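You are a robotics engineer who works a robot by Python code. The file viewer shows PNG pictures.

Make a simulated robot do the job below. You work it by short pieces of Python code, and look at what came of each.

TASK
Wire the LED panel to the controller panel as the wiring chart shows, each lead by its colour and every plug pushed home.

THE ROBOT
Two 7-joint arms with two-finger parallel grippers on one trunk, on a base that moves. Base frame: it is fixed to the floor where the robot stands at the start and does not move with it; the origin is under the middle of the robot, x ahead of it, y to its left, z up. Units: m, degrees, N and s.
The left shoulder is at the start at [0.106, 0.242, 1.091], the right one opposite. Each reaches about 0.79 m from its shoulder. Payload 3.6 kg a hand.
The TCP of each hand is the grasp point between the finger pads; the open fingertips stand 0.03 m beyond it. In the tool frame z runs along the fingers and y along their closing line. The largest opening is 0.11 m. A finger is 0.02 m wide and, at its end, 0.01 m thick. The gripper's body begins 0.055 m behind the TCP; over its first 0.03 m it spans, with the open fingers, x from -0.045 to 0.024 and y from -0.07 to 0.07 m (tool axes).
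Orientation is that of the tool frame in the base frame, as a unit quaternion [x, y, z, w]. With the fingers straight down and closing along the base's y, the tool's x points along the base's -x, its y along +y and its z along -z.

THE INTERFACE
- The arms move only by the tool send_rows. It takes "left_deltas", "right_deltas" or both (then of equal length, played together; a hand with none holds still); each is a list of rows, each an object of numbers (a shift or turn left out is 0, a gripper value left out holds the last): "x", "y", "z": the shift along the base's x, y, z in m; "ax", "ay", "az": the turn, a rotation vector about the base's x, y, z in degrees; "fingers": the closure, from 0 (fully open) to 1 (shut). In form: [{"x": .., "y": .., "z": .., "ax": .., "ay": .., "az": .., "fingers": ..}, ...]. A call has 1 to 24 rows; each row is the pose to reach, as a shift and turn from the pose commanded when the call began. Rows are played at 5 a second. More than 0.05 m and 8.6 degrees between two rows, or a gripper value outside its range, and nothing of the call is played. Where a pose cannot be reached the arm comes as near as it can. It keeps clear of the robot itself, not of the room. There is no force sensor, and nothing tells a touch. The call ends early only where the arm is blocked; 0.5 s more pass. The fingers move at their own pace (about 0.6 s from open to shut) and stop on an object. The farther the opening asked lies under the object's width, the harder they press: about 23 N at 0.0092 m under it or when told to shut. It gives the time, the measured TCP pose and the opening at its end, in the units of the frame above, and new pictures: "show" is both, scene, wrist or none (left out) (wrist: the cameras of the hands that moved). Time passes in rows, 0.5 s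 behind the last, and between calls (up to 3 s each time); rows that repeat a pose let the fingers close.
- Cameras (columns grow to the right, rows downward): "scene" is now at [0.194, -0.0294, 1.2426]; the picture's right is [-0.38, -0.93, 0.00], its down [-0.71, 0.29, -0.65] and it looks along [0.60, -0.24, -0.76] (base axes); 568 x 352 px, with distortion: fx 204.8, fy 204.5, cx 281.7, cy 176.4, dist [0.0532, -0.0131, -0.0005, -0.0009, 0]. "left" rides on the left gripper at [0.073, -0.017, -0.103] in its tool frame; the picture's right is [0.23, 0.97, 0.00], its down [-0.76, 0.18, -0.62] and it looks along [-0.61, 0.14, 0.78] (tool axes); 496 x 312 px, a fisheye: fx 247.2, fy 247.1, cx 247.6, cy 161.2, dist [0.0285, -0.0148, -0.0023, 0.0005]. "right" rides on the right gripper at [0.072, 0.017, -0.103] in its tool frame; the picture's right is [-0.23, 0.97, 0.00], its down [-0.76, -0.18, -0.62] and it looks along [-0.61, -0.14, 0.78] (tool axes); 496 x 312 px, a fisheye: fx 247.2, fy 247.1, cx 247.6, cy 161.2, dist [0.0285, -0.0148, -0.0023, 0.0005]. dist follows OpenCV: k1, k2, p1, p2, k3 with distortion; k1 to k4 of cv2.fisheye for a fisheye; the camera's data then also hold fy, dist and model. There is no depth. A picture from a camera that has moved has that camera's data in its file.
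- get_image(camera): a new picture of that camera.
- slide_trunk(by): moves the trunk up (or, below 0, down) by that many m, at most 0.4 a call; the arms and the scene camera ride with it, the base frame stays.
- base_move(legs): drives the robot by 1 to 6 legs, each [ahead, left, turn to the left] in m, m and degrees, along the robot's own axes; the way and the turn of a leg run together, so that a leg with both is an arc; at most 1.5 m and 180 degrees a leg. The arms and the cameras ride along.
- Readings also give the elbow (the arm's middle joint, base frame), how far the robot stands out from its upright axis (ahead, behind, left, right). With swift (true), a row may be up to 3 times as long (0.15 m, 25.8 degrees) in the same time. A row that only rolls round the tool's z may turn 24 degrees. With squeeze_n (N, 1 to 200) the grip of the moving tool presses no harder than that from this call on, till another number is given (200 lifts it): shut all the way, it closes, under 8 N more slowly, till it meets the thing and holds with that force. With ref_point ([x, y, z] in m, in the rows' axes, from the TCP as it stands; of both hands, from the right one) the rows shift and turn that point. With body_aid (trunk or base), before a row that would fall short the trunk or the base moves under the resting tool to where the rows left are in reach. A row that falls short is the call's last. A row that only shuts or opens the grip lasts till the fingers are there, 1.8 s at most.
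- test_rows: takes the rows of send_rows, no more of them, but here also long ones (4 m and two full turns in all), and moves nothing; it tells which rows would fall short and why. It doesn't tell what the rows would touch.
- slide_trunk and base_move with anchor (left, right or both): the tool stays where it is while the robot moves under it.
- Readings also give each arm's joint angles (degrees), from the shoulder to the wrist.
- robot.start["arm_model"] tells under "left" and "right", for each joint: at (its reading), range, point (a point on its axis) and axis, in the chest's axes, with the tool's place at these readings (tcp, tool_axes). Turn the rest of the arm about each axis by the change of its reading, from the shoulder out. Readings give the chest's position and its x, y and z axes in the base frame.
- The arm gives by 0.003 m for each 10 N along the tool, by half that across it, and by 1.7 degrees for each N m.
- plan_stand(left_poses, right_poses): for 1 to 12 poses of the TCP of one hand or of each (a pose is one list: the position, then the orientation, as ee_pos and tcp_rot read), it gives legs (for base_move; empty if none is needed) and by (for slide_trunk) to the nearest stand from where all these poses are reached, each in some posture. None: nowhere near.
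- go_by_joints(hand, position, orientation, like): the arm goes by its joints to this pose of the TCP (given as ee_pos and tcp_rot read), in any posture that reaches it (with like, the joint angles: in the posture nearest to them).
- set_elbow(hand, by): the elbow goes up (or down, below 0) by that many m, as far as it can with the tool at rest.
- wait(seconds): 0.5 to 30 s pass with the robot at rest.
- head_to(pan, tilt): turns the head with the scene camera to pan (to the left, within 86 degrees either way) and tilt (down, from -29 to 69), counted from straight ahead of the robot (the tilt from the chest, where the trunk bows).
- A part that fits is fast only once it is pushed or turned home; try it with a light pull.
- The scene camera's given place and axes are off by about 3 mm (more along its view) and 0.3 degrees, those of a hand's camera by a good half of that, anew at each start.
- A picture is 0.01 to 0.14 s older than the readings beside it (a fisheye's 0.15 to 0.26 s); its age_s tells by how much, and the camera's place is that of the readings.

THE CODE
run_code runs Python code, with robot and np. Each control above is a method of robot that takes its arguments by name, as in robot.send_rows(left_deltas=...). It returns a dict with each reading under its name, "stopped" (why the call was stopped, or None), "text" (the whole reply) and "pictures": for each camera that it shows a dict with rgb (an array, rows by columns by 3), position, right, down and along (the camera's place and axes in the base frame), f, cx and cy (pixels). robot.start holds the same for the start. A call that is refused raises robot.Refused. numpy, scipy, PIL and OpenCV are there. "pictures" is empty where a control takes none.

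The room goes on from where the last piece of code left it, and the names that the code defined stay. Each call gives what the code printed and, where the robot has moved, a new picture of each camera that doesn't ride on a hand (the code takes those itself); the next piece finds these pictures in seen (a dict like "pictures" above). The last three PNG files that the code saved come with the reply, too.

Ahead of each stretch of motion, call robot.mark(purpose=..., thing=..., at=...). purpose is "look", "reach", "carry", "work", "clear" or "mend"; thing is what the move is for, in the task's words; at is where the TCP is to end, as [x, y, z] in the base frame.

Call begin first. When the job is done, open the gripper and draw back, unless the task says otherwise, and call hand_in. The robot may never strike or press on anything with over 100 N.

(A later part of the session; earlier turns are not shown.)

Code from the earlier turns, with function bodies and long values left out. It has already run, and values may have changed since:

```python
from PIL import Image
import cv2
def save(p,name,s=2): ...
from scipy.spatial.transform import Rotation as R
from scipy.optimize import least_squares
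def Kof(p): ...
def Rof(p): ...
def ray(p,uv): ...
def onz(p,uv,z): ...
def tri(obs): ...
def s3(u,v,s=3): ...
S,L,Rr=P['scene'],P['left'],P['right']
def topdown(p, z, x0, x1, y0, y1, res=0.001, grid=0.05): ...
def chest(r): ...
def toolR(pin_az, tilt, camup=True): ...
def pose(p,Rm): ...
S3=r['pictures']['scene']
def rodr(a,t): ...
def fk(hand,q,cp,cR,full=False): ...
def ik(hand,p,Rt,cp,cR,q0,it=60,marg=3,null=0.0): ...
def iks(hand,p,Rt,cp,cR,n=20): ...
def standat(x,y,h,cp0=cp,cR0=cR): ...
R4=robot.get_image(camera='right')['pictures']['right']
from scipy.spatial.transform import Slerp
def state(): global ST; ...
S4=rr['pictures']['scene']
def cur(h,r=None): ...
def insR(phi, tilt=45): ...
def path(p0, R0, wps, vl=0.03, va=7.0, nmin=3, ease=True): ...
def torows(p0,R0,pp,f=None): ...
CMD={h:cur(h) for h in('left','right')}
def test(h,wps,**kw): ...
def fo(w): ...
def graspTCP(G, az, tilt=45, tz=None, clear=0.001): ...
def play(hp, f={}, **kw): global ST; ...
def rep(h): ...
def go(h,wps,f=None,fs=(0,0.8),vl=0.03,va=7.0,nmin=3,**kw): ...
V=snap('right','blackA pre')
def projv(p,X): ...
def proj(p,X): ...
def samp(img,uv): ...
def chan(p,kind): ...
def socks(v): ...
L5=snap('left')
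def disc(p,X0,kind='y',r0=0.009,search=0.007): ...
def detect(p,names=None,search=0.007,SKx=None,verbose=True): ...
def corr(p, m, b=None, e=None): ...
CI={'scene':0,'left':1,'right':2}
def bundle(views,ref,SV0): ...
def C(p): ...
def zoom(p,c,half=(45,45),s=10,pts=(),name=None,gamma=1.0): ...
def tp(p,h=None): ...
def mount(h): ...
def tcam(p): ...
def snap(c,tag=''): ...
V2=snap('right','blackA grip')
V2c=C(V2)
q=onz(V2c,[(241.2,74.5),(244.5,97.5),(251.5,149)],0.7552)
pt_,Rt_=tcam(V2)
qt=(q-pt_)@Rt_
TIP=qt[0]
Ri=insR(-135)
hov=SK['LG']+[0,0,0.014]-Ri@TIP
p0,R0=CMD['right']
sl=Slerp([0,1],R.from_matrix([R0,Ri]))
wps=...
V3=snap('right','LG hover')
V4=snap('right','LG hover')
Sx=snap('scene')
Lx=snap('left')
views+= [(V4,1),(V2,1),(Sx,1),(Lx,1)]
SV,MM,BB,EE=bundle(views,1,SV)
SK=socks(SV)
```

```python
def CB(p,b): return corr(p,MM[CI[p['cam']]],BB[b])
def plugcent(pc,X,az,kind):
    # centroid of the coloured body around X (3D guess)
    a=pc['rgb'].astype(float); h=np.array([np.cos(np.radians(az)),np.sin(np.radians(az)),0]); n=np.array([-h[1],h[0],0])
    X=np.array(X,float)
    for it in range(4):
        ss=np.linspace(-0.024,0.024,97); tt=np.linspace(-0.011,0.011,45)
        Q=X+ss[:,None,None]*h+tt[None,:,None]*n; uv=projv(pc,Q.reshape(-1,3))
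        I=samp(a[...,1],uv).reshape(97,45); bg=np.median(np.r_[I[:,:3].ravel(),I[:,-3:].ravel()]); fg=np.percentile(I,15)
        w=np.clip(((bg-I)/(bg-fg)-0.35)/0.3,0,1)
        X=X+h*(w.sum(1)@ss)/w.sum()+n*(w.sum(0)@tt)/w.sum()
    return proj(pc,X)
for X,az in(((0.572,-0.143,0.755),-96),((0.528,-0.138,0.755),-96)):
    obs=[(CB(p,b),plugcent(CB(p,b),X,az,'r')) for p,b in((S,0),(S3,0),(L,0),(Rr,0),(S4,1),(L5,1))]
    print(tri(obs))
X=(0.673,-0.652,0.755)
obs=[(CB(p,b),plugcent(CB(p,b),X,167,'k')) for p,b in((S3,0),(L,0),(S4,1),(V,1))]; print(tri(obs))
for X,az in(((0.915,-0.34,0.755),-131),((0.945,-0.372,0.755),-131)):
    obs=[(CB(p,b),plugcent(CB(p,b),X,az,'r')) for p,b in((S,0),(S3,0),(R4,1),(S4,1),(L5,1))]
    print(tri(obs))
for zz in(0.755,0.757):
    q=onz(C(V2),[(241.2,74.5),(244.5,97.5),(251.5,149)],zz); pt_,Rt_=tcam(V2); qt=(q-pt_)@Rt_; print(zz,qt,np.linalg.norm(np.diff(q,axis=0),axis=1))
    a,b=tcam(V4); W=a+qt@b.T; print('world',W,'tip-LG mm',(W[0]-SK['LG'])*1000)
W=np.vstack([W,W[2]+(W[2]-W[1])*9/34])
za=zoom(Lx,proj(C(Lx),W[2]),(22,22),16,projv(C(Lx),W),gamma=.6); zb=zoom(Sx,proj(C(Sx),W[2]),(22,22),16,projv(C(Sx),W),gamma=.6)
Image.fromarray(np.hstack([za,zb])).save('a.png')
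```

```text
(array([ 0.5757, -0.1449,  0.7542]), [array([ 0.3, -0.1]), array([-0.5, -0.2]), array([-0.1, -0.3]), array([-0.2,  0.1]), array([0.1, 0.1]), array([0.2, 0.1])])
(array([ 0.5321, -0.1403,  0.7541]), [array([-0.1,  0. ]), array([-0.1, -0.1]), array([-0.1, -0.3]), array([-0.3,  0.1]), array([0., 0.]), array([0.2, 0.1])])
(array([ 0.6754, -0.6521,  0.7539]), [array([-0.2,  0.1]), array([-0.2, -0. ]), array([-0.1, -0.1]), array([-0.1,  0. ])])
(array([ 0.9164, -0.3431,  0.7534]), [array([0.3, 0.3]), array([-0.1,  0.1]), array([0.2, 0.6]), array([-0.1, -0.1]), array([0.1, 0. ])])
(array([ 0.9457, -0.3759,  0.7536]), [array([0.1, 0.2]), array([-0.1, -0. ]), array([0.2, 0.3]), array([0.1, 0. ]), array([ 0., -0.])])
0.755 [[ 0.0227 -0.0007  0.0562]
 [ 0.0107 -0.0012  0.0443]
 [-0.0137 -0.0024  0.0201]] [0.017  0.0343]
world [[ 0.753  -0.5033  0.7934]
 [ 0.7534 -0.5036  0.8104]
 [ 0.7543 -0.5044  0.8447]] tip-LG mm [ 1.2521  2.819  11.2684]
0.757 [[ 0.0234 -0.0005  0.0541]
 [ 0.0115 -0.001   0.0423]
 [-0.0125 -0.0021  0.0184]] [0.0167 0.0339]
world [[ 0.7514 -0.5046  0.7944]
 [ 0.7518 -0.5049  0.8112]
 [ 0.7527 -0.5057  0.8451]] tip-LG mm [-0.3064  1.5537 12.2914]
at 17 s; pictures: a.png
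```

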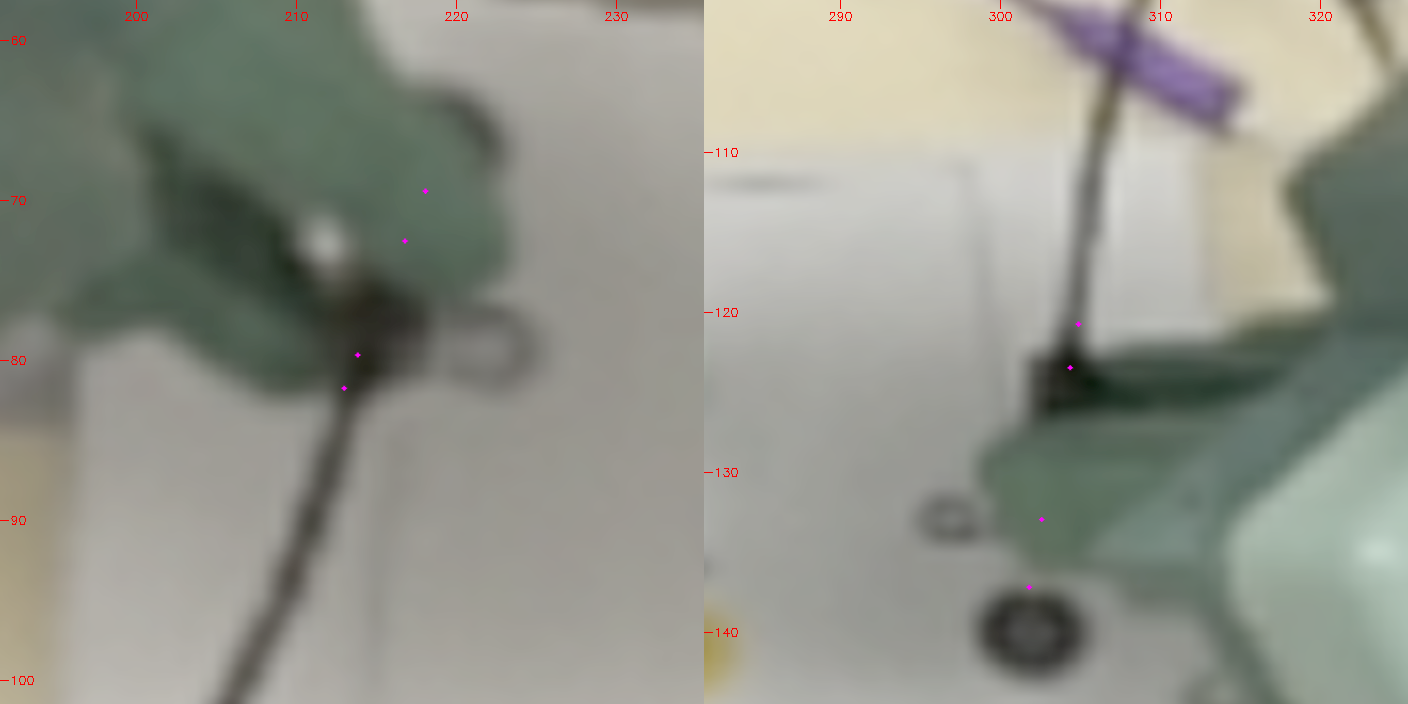

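```python
PZ=0.7544
q=onz(C(V2),[(241.2,74.5),(244.5,97.5),(251.5,149)],PZ); pt_,Rt_=tcam(V2); QT=(q-pt_)@Rt_; TIP=QT[0]; print(QT)
def tipw(p): a,b=tcam(p); return a+b@TIP
def sockin(p,n):
    pc=C(p); d=disc(pc,SK[n],'k' if n[1]=='G' else 'y',search=0.003); return d[1] if d is not None else None
print(sockin(V4,'LG')-SK['LG'])
d=SK['LG']+[0,0,0.002]-tipw(V4); print(d)
robot.mark(purpose="work",thing="push the black plug into the LED panel's GND",at=[float(v) for v in CMD['right'][0]+d+[0,0,-0.019]])
go('right',[(CMD['right'][0]+d,CMD['right'][1])],nmin=3)
V5=snap('right','LG mouth'); print('tip-sock',(tipw(V5)-SK['LG'])*1000, (sockin(V5,'LG')-SK['LG'])*1000)
zoom(V5,(243,82),(30,30),16,projv(C(V5),[SK['LG'],tipw(V5)]),'a.png',0.7); print()
```

```text
[[ 0.0225 -0.0007  0.0569]
 [ 0.0104 -0.0012  0.0449]
 [-0.014  -0.0024  0.0206]]
[0.0001 0.0003 0.    ]
[-0.0017 -0.0032 -0.009 ]
right t 17.7 pos [ 0.7344 -0.5236  0.8393] err mm [ 1.1  2.3 -0.3] rot err [0.08 0.07 0.24] open 0.009 q [63.2, 45.6, -71.5, 132.7, 54.8, -74.2, 60.6] elbow [0.5673, -0.8955, 0.9405] chest [0.3589, -0.4549, 1.095]
right cam-tcp [ 0.7355 -0.5231  0.8412] minus cmd mm [2.2 2.8 1.5] [0.01 0.08 0.23]
tip-sock [ 1.3612 -0.2207  2.8982] [-0.5115 -1.7975  0.    ]
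at 18 s; pictures: scene, a.png
```

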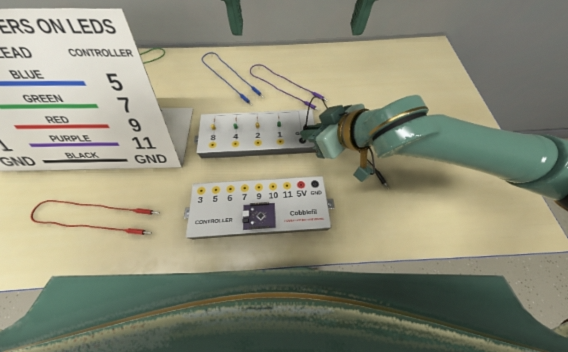

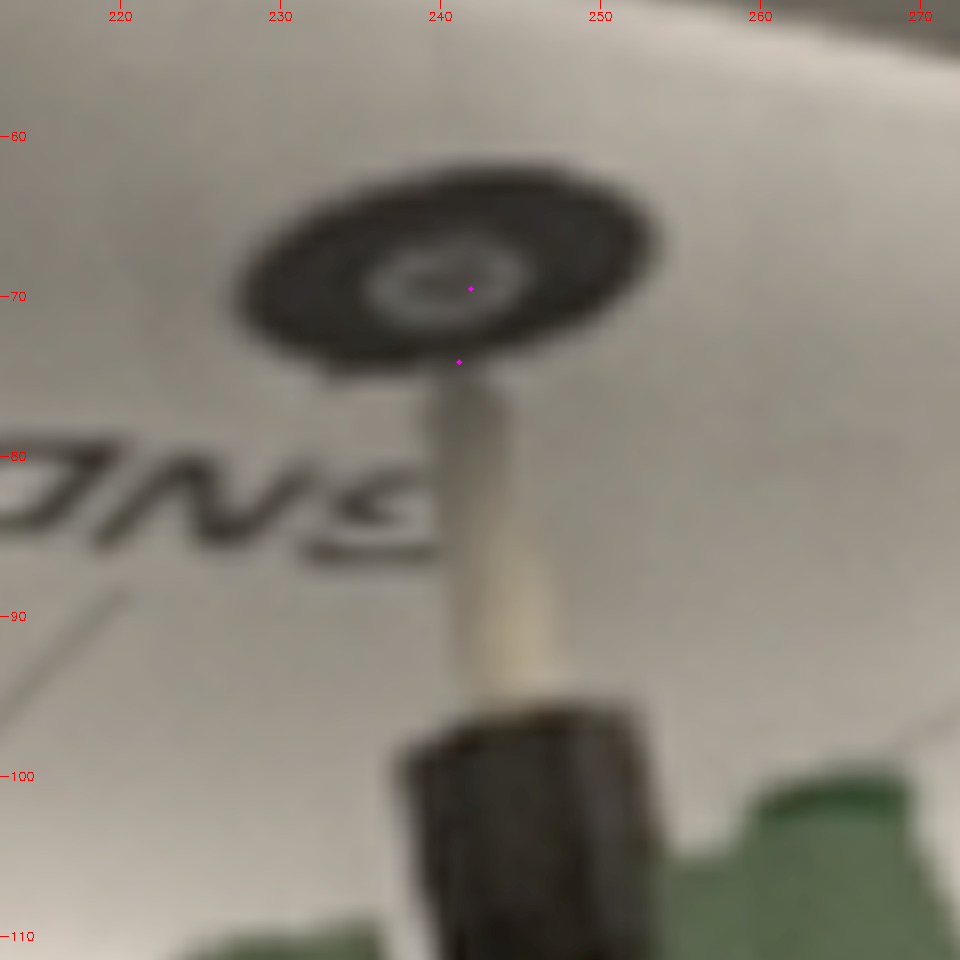

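```python
def pnp(p,verbose=True,sp=0.8,sa=0.08,skip=()):
    pc=C(p); det=detect(pc,search=0.004,verbose=False); det={k:v for k,v in det.items() if k not in skip}; ns=list(det); p['det']=det
    if not ns: print('no sockets'); return pc
    def res(e):
        q=corr(pc,np.zeros(6),None,e)
        return np.r_[(projv(q,[SK[n] for n in ns])-np.array([det[n] for n in ns])).ravel()/0.12,e[:3]/sp,e[3:]/sa]
    f=least_squares(res,np.zeros(6),loss='soft_l1',f_scale=2); sd=np.sqrt(np.diag(np.linalg.inv(f.jac.T@f.jac)))
    if verbose: print('pnp',ns,f.x.round(2),'sd',sd[:3].round(2),'rms px',(0.12*np.sqrt(np.mean(f.fun[:-6]**2))).round(2))
    return corr(pc,np.zeros(6),None,f.x)
QC=(q-C(V2)['position'])@Rof(C(V2))   # tip, front, rear in the camera frame
def plugw(pc): return pc['position']+QC@Rof(pc).T
for v in (V4,V5):
    pc=pnp(v); W=plugw(pc); print('tip-sock',((W[0]-SK['LG'])*1000).round(2),'axis',((W[0]-W[2])/np.linalg.norm(W[0]-W[2])).round(3))
```

```text
pnp ['C3', 'C5', 'C6', 'C7', 'C9', 'L8', 'L2', 'L1', 'LG'] [-0.07 -0.14 -0.11  0.01 -0.02 -0.03] sd [0.23 0.12 0.16] rms px 0.09
tip-sock [ 1.72  3.02 10.91] axis [-0.025  0.021 -0.999]
pnp ['C3', 'C5', 'C6', 'C7', 'C9', 'C10', 'L4', 'L2', 'L1', 'LG'] [-1.18  0.82  0.96 -0.01 -0.04 -0.07] sd [0.2  0.11 0.15] rms px 0.09
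tip-sock [0.48 0.48 4.13] axis [-0.026  0.021 -0.999]
at 18 s; pictures: none, as the robot has not moved
```

```python
def rel(h,d,nmin=3,**kw): return go(h,[(CMD[h][0]+np.array(d),CMD[h][1])],nmin=nmin,**kw)
rel('right',[-0.0005,-0.0005,-0.009],nmin=4)
V6=snap('right'); pc=pnp(V6,skip=('LG',)); W=plugw(pc); print('tip-sock',((W[0]-SK['LG'])*1000).round(2))
zoom(V6,(243,95),(36,36),13,projv(pc,np.vstack([SK['LG'],W])),'a.png',0.7); print()
```

```text
right t 18.7 pos [ 0.7328 -0.5254  0.8352] err mm [-0.   1.   4.6] rot err [ 0.4  -0.58  0.12] open 0.009 q [61.8, 46.0, -71.5, 132.6, 52.4, -72.6, 60.0] elbow [0.5625, -0.8986, 0.9375] chest [0.3575, -0.4542, 1.0952]
right cam-tcp [ 0.7348 -0.5248  0.8362] minus cmd mm [2.  1.6 5.5] [ 0.4  -0.63  0.07]
pnp ['C5', 'C6', 'C7', 'C9', 'C10', 'L4', 'L1'] [-1.36  0.76  0.2  -0.16  0.19 -0.05] sd [0.23 0.16 0.21] rms px 0.07
tip-sock [ 0.16 -1.04 -1.95]
at 19 s; pictures: scene, a.png
```

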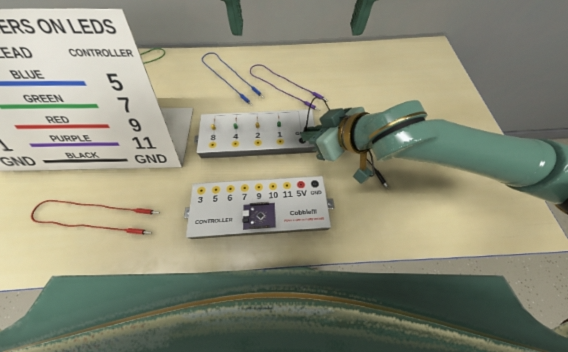

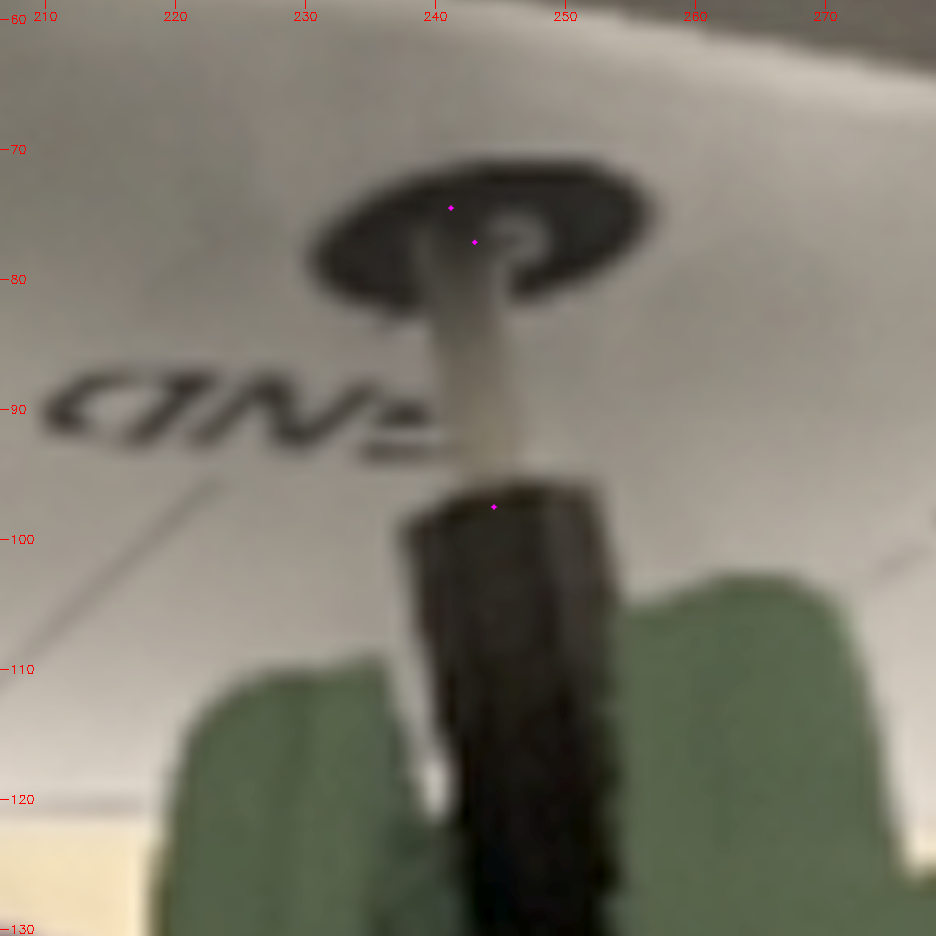

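```python
V7=snap('right'); pc=pnp(V7,skip=('LG',)); W=plugw(pc); print('tip-sock',((W[0]-SK['LG'])*1000).round(2),'axis',((W[0]-W[2])/np.linalg.norm(W[0]-W[2])).round(3))
a=zoom(V7,(243,85),(22,22),20,projv(pc,np.vstack([SK['LG'],W])),None,0.5); b=zoom(V5,(243,85),(22,22),20,(),None,0.5)
Image.fromarray(np.hstack([a,b])).save('a.png')
```

```text
right cam-tcp [ 0.7346 -0.5249  0.8361] minus cmd mm [1.8 1.6 5.4] [ 0.4  -0.62  0.07]
pnp ['C3', 'C5', 'C6', 'C7', 'C9', 'C10', 'L4', 'L1'] [-1.36  0.79  0.3  -0.19  0.19 -0.05] sd [0.21 0.15 0.19] rms px 0.06
tip-sock [ 0.16 -1.04 -1.9 ] axis [-0.017  0.025 -1.   ]
at 19 s; pictures: a.png
```

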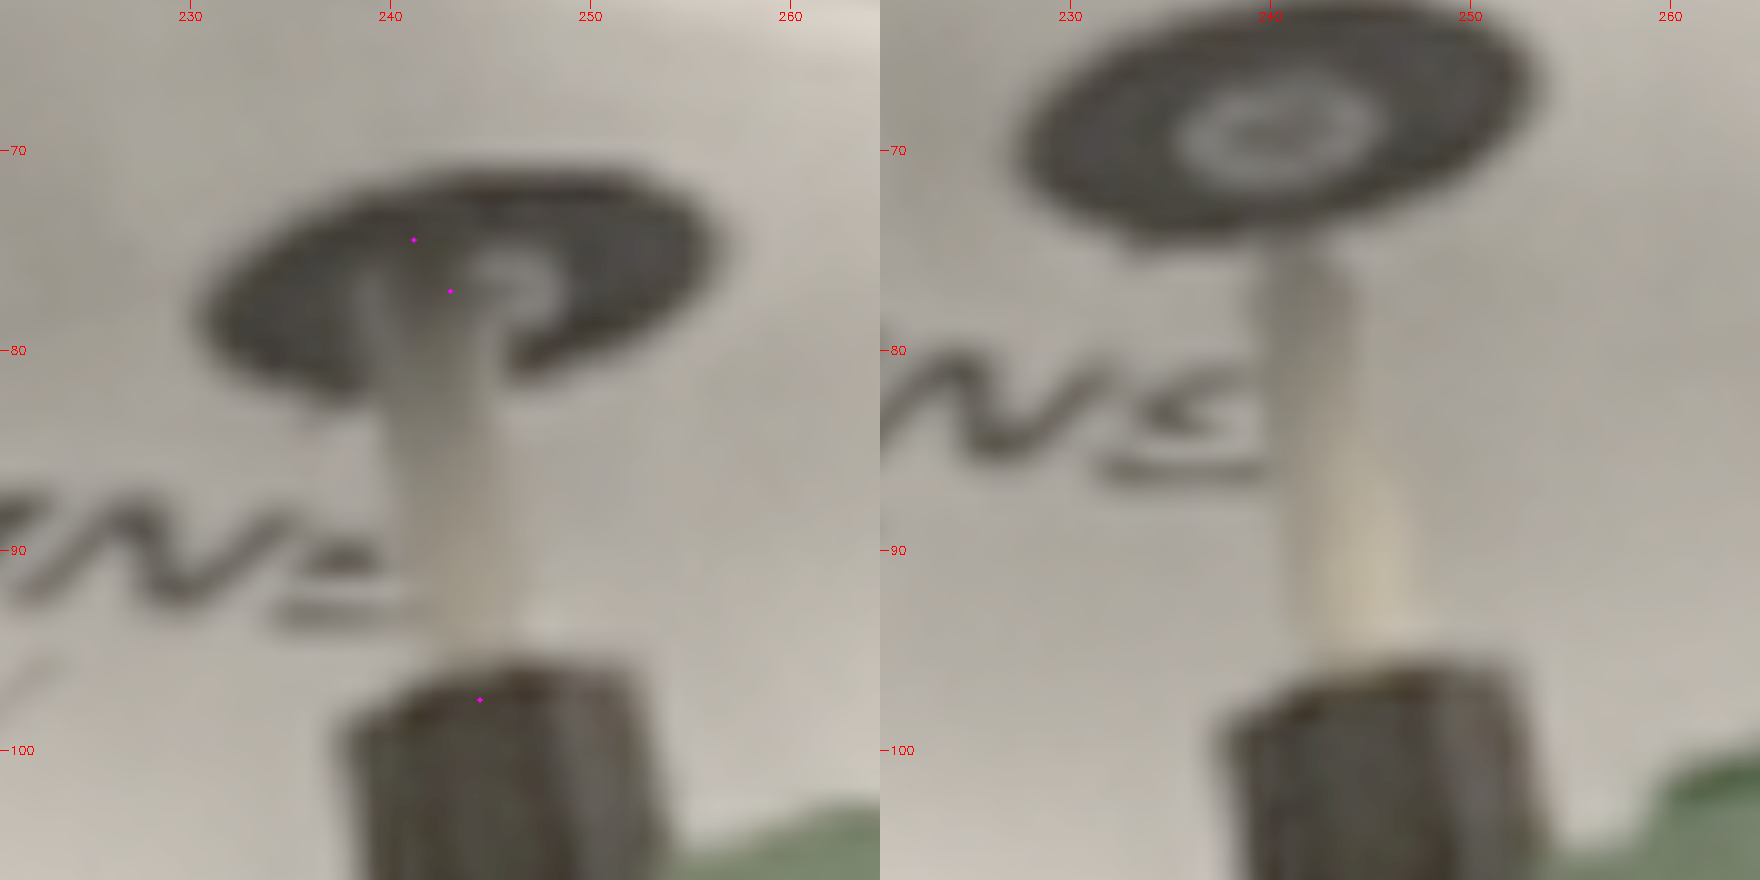

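```python
def chk(h,n,name='a.png',skip=None,half=(30,34),s=14,cen=None):
    v=snap(h); pc=pnp(v,skip=(n,) if skip is None else skip); W=plugw(pc); d=(W[0]-SK[n])*1000
    u=W[0]-pc['position']; u[2]=0; u/=np.linalg.norm(u); l=np.array([-u[1],u[0],0])
    print('tip-sock',d.round(2),'depth',(d@u).round(2),'lat',(d@l).round(2),'axis',((W[0]-W[2])/np.linalg.norm(W[0]-W[2])).round(3))
    zoom(v,cen or proj(pc,W[1])+[0,-8],half,s,projv(pc,np.vstack([SK[n],W])),name,0.6); return v,pc,d/1000
robot.mark(purpose="mend",thing="centre the black plug's pin in the LED panel's GND",at=[float(v) for v in CMD['right'][0]])
p0,R0=CMD['right']
play({'right':[(p0+np.array(d)/1000,R0) for d in [(0,0,3),(0,0.3,5),(0.4,1.4,5),(0.4,1.5,3.5),(0.4,1.5,2),(0.4,1.5,1)]]})
v,pc,d=chk('right','LG')
```

```text
right t 20.1 pos [ 0.7332 -0.5237  0.8364] err mm [-0.   1.2  4.8] rot err [ 0.36 -0.21  0.17] open 0.009 q [62.1, 45.7, -71.5, 132.4, 53.1, -73.0, 60.1] elbow [0.5623, -0.9005, 0.9374] chest [0.3576, -0.4542, 1.0951]
right cam-tcp [ 0.7346 -0.5237  0.8354] minus cmd mm [1.3 1.3 3.8] [ 0.23 -0.34  0.18]
pnp ['C5', 'C6', 'C7', 'C9', 'C10', 'L4', 'L1'] [-1.43  0.96  0.43  0.06  0.08 -0.1 ] sd [0.22 0.17 0.19] rms px 0.07
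tip-sock [ 0.09  0.42 -1.98] depth 0.34 lat 0.27 axis [-0.02   0.026 -0.999]
at 20 s; pictures: scene, a.png
```

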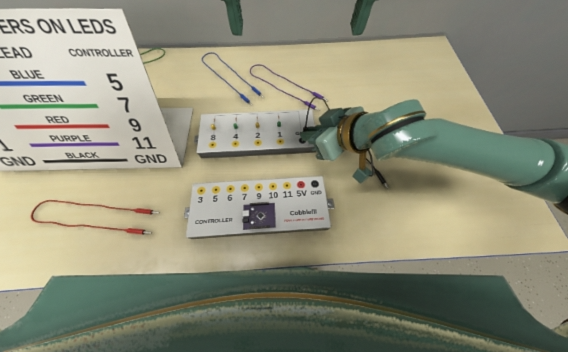

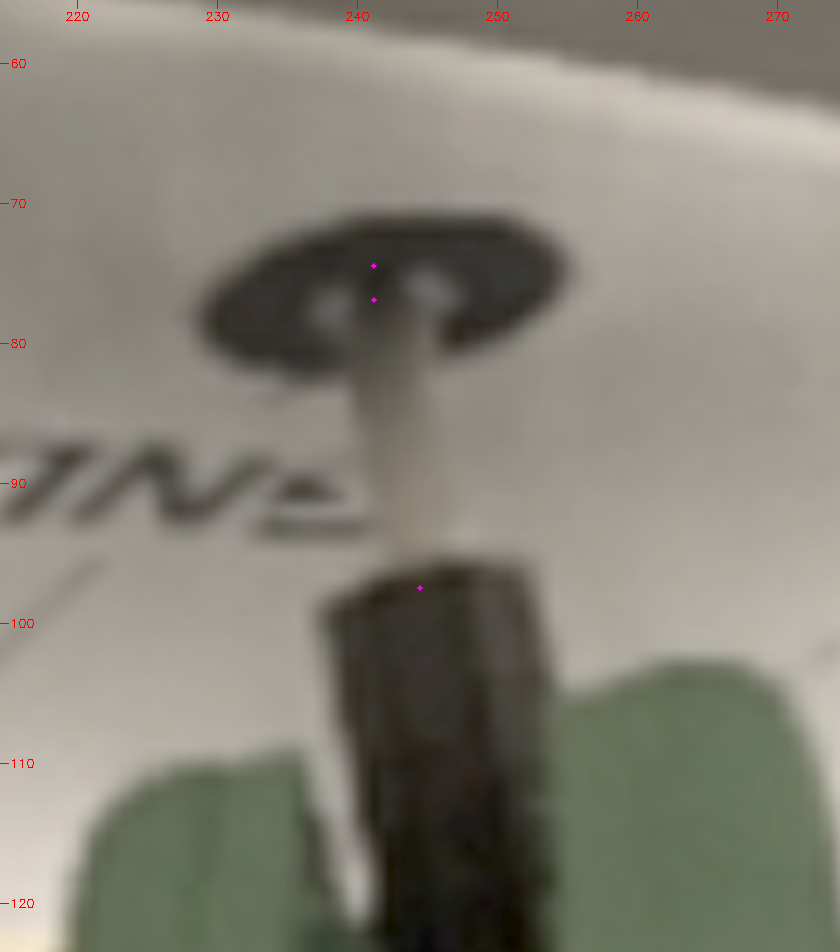

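```python
v=snap('right'); pcr=pnp(v,skip=('LG',)); W=plugw(pcr); W=np.vstack([W,W[2]+(W[2]-W[1])*9/34])
Lx=snap('left'); Sx=snap('scene'); pl=pnp(Lx,skip=('LG',)); ps=pnp(Sx,skip=('LG',))
W2=pcr['position']+(W-pcr['position'])*(1-0.0045/0.15)
def z2(p,pc,c):
    im=zoom(p,c,(14,16),30,projv(pc,np.vstack([W,SK['LG']])),gamma=.55)
    u0=int(round(c[0]-14));v0=int(round(c[1]-16))
    for uv in projv(pc,W2): cv2.circle(im,(int((uv[0]-u0+.5)*30),int((uv[1]-v0+.5)*30)),3,(0,255,255),-1)
    return im
Image.fromarray(np.hstack([z2(Lx,pl,proj(pl,W[1])),z2(Sx,ps,proj(ps,W[1]))])).save('a.png')
```

```text
right cam-tcp [ 0.7345 -0.5237  0.8355] minus cmd mm [1.2 1.3 3.9] [ 0.24 -0.33  0.18]
pnp ['C5', 'C6', 'C7', 'C9', 'C10', 'L4', 'L1'] [-1.43  0.96  0.43  0.06  0.08 -0.1 ] sd [0.22 0.17 0.19] rms px 0.07
left cam-tcp [ 0.6822 -0.4694  1.1121] minus cmd mm [-2.   0.7  0.8] [-0.01 -0.04  0.09]
pnp ['C3', 'C5', 'C6', 'C7', 'C9', 'C10', 'L8', 'L4', 'L2', 'L1'] [-0.08 -0.58 -0.44 -0.04  0.01 -0.05] sd [0.49 0.5  0.42] rms px 0.07
pnp ['C3', 'C5', 'C6', 'C7', 'C9', 'C10', 'C11', 'C5V', 'CG', 'L8', 'L4', 'L2', 'L1'] [-0.04  0.11 -0.07  0.01  0.01  0.02] sd [0.45 0.5  0.43] rms px 0.06
at 20 s; pictures: a.png
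```

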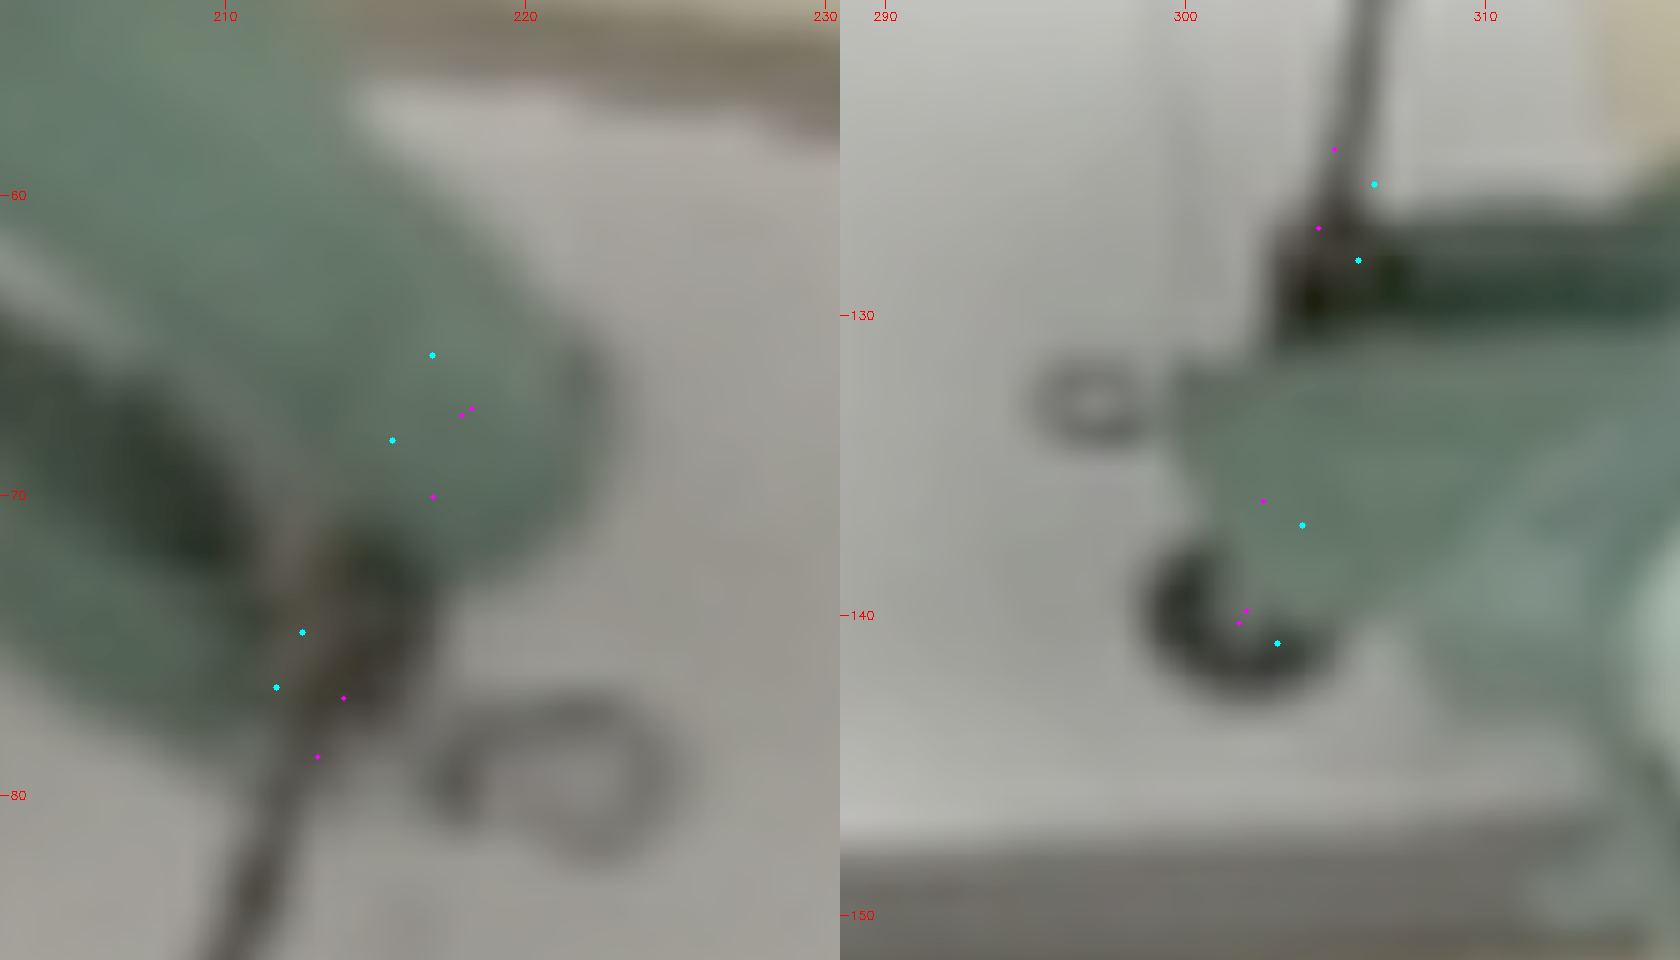

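```python
p0,R0=CMD['right']; s=np.array([0.75,0.66,0])*2.4+np.array([0.66,-0.75,0])*0.15
play({'right':[(p0+np.array(d)/1000,R0) for d in [(0,0,3),(0,0,4),s+[0,0,4],s+[0,0,2.5],s+[0,0,1],s+[0,0,-0.5]]]})
v,pc,d=chk('right','LG')
```

```text
right t 21.6 pos [ 0.7348 -0.5222  0.832 ] err mm [-0.3  1.3  0.9] rot err [0.18 0.11 0.28] open 0.009 q [62.0, 45.1, -71.7, 131.6, 53.1, -72.8, 59.8] elbow [0.5653, -0.8928, 0.9366] chest [0.358, -0.454, 1.095]
right cam-tcp [ 0.7372 -0.5214  0.8326] minus cmd mm [2.1 2.1 1.5] [0.19 0.03 0.24]
pnp ['C5', 'C6', 'C7', 'C9', 'C10', 'L4', 'L1'] [-2.33  0.69  1.09 -0.03 -0.06 -0.11] sd [0.24 0.17 0.19] rms px 0.07
tip-sock [ 1.92  2.17 -4.2 ] depth 2.86 lat 0.48 axis [-0.024  0.024 -0.999]
at 22 s; pictures: scene, a.png
```

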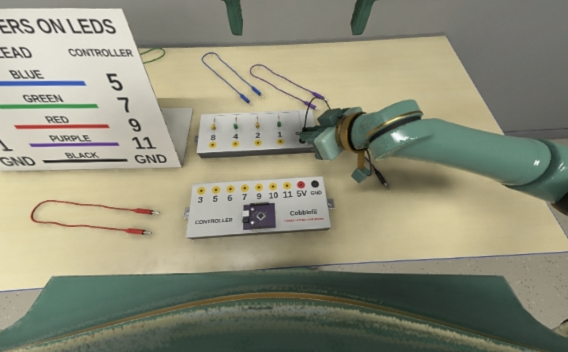

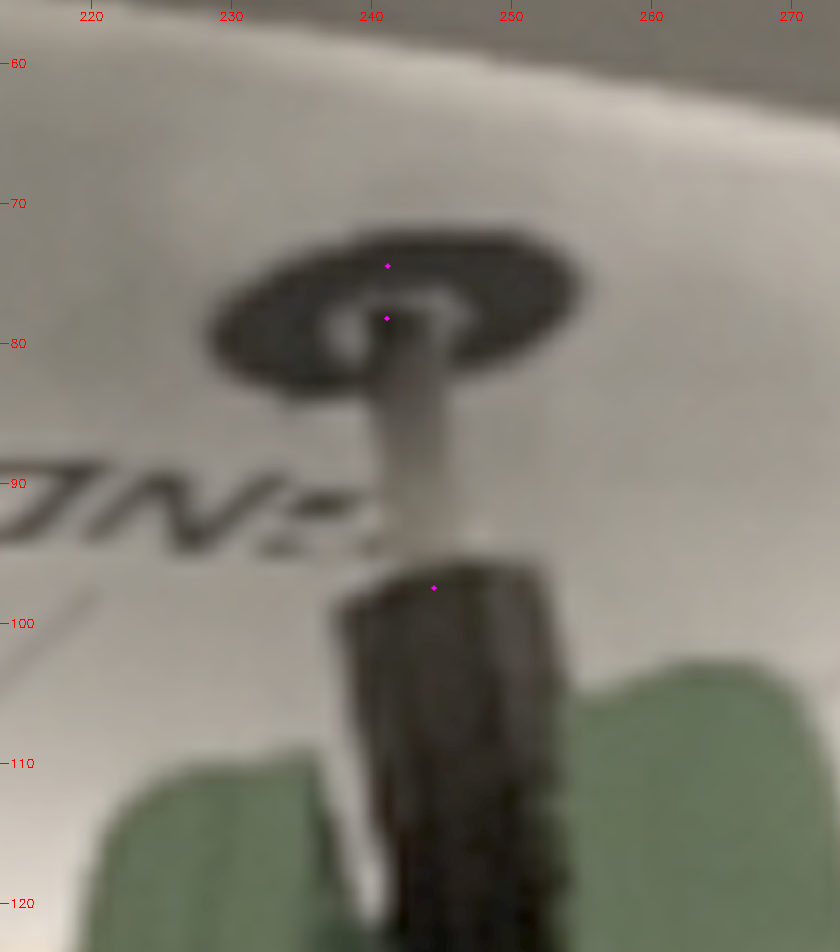

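```python
QC0=QC.copy(); QC=QC*(1-0.0033/np.linalg.norm(QC[0]))
robot.mark(purpose="work",thing="push the black plug home in the LED panel's GND",at=[float(v) for v in CMD['right'][0]+[0,0,-0.017]])
rel('right',[0,0,-0.0175],nmin=6)
v,pc,d=chk('right','LG')
```

```text
right t 23.0 pos [ 0.7354 -0.5225  0.8185] err mm [0.3 1.  4.9] rot err [ 0.63 -0.42  0.4 ] open 0.009 q [59.6, 45.3, -72.0, 130.4, 49.5, -69.9, 58.3] elbow [0.5594, -0.8985, 0.9318] chest [0.3572, -0.454, 1.0952]
right cam-tcp [ 0.735  -0.5211  0.8196] minus cmd mm [-0.1  2.3  5.9] [ 0.67 -0.52  0.35]
pnp ['C6', 'C9', 'C10', 'C11'] [-0.46  0.09 -0.5  -0.05  0.   -0.12] sd [0.19 0.56 0.36] rms px 0.06
tip-sock [ -0.3    0.52 -17.14] depth 0.1 lat 0.59 axis [-0.015  0.032 -0.999]
at 23 s; pictures: scene, a.png
```

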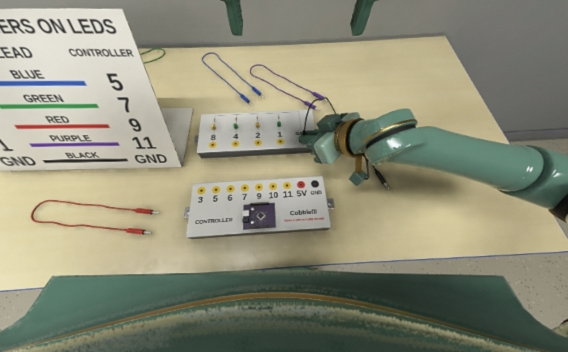

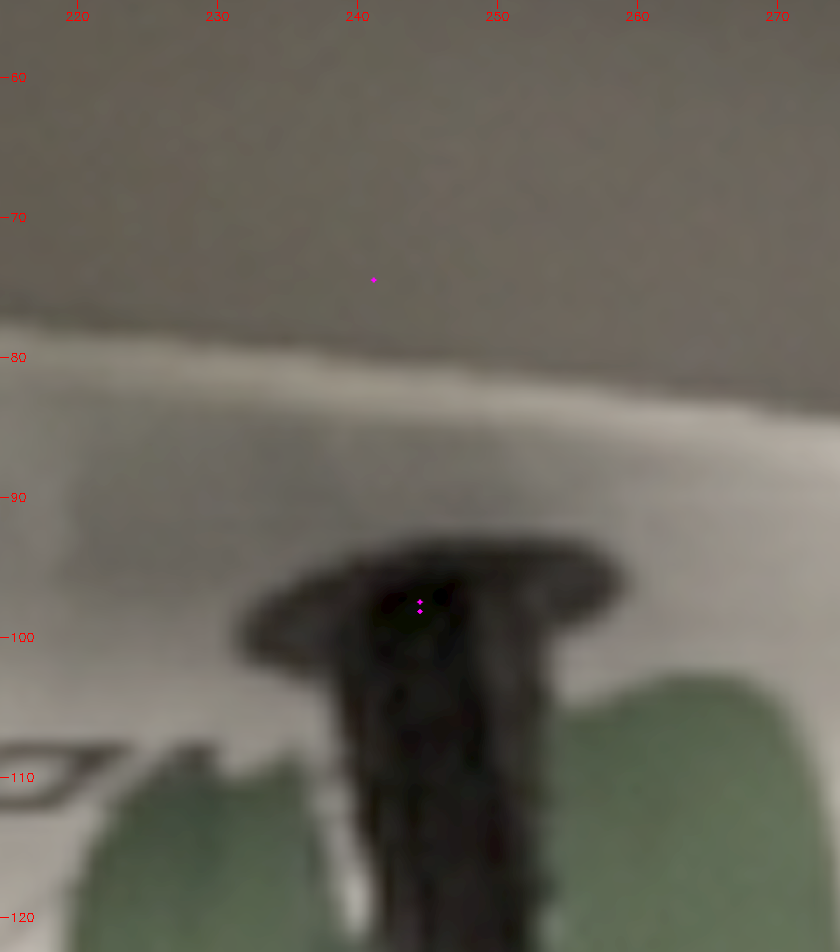

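```python
robot.mark(purpose="work",thing="light pull on the black plug",at=[float(v) for v in CMD['right'][0]+[0,0,0.0055]])
rel('right',[0,0,0.0055],nmin=3)
v,pc,d=chk('right','LG')
```

```text
right t 23.9 pos [ 0.7357 -0.5222  0.8187] err mm [ 0.6  1.3 -0.4] rot err [ 0.32 -0.11  0.19] open 0.009 q [60.1, 45.1, -72.1, 130.4, 50.5, -70.9, 58.6] elbow [0.5589, -0.8997, 0.9293] chest [0.3597, -0.4535, 1.0953]
right cam-tcp [ 0.7359 -0.5215  0.8191] minus cmd mm [ 0.8  1.9 -0. ] [ 0.24 -0.04  0.24]
pnp ['C6', 'C9', 'C10', 'C11'] [-0.88 -0.1  -0.19  0.    0.01 -0.06] sd [0.18 0.54 0.34] rms px 0.03
tip-sock [ -0.37  -0.27 -17.44] depth -0.46 lat 0.03 axis [-0.024  0.025 -0.999]
at 24 s; pictures: scene, a.png
```

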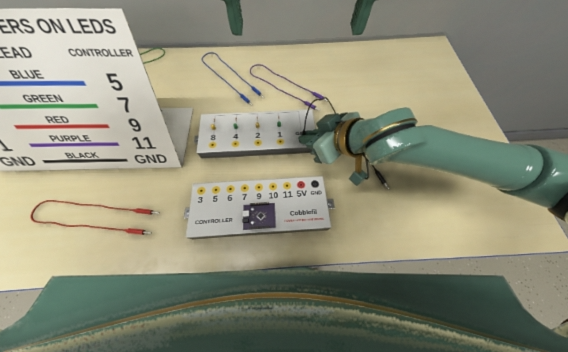

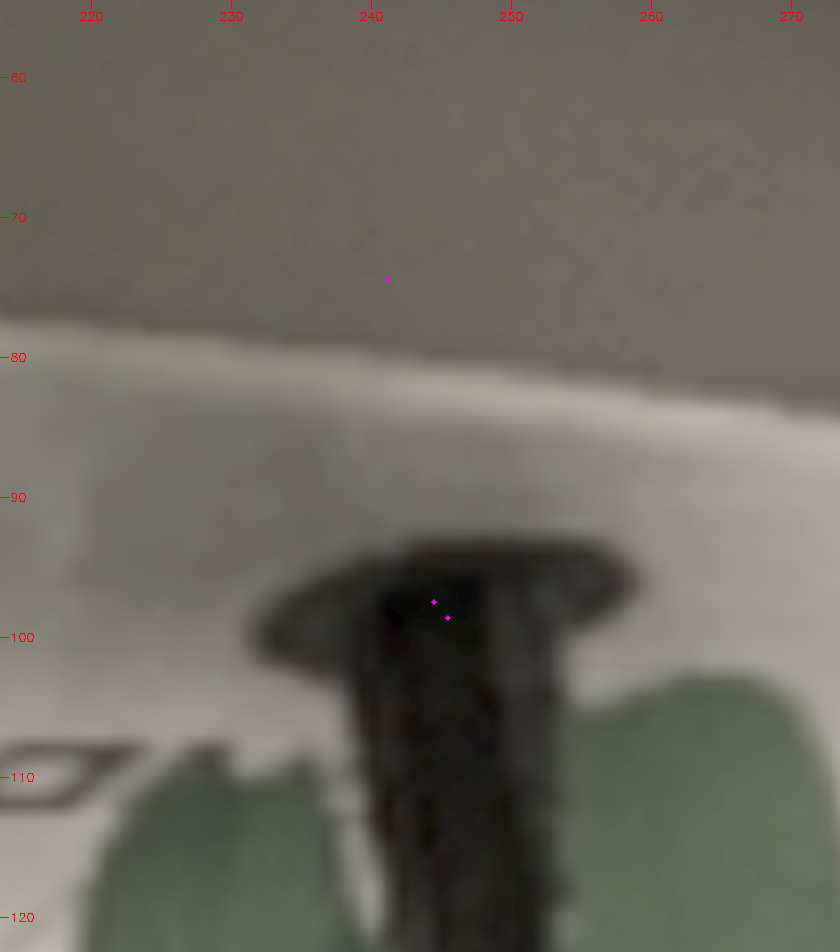

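```python
Sx=snap('scene'); Lx=snap('left'); save(v,'c.png',3)
zoom(Sx,(345,140),(70,65),8,(),'a.png'); zoom(Lx,(185,70),(70,65),8,(),'b.png'); print()
```

```text
left cam-tcp [ 0.6824 -0.469   1.1121] minus cmd mm [-1.8  1.1  0.8] [-0.03 -0.01  0.09]
at 24 s; pictures: c.png, a.png, b.png
```

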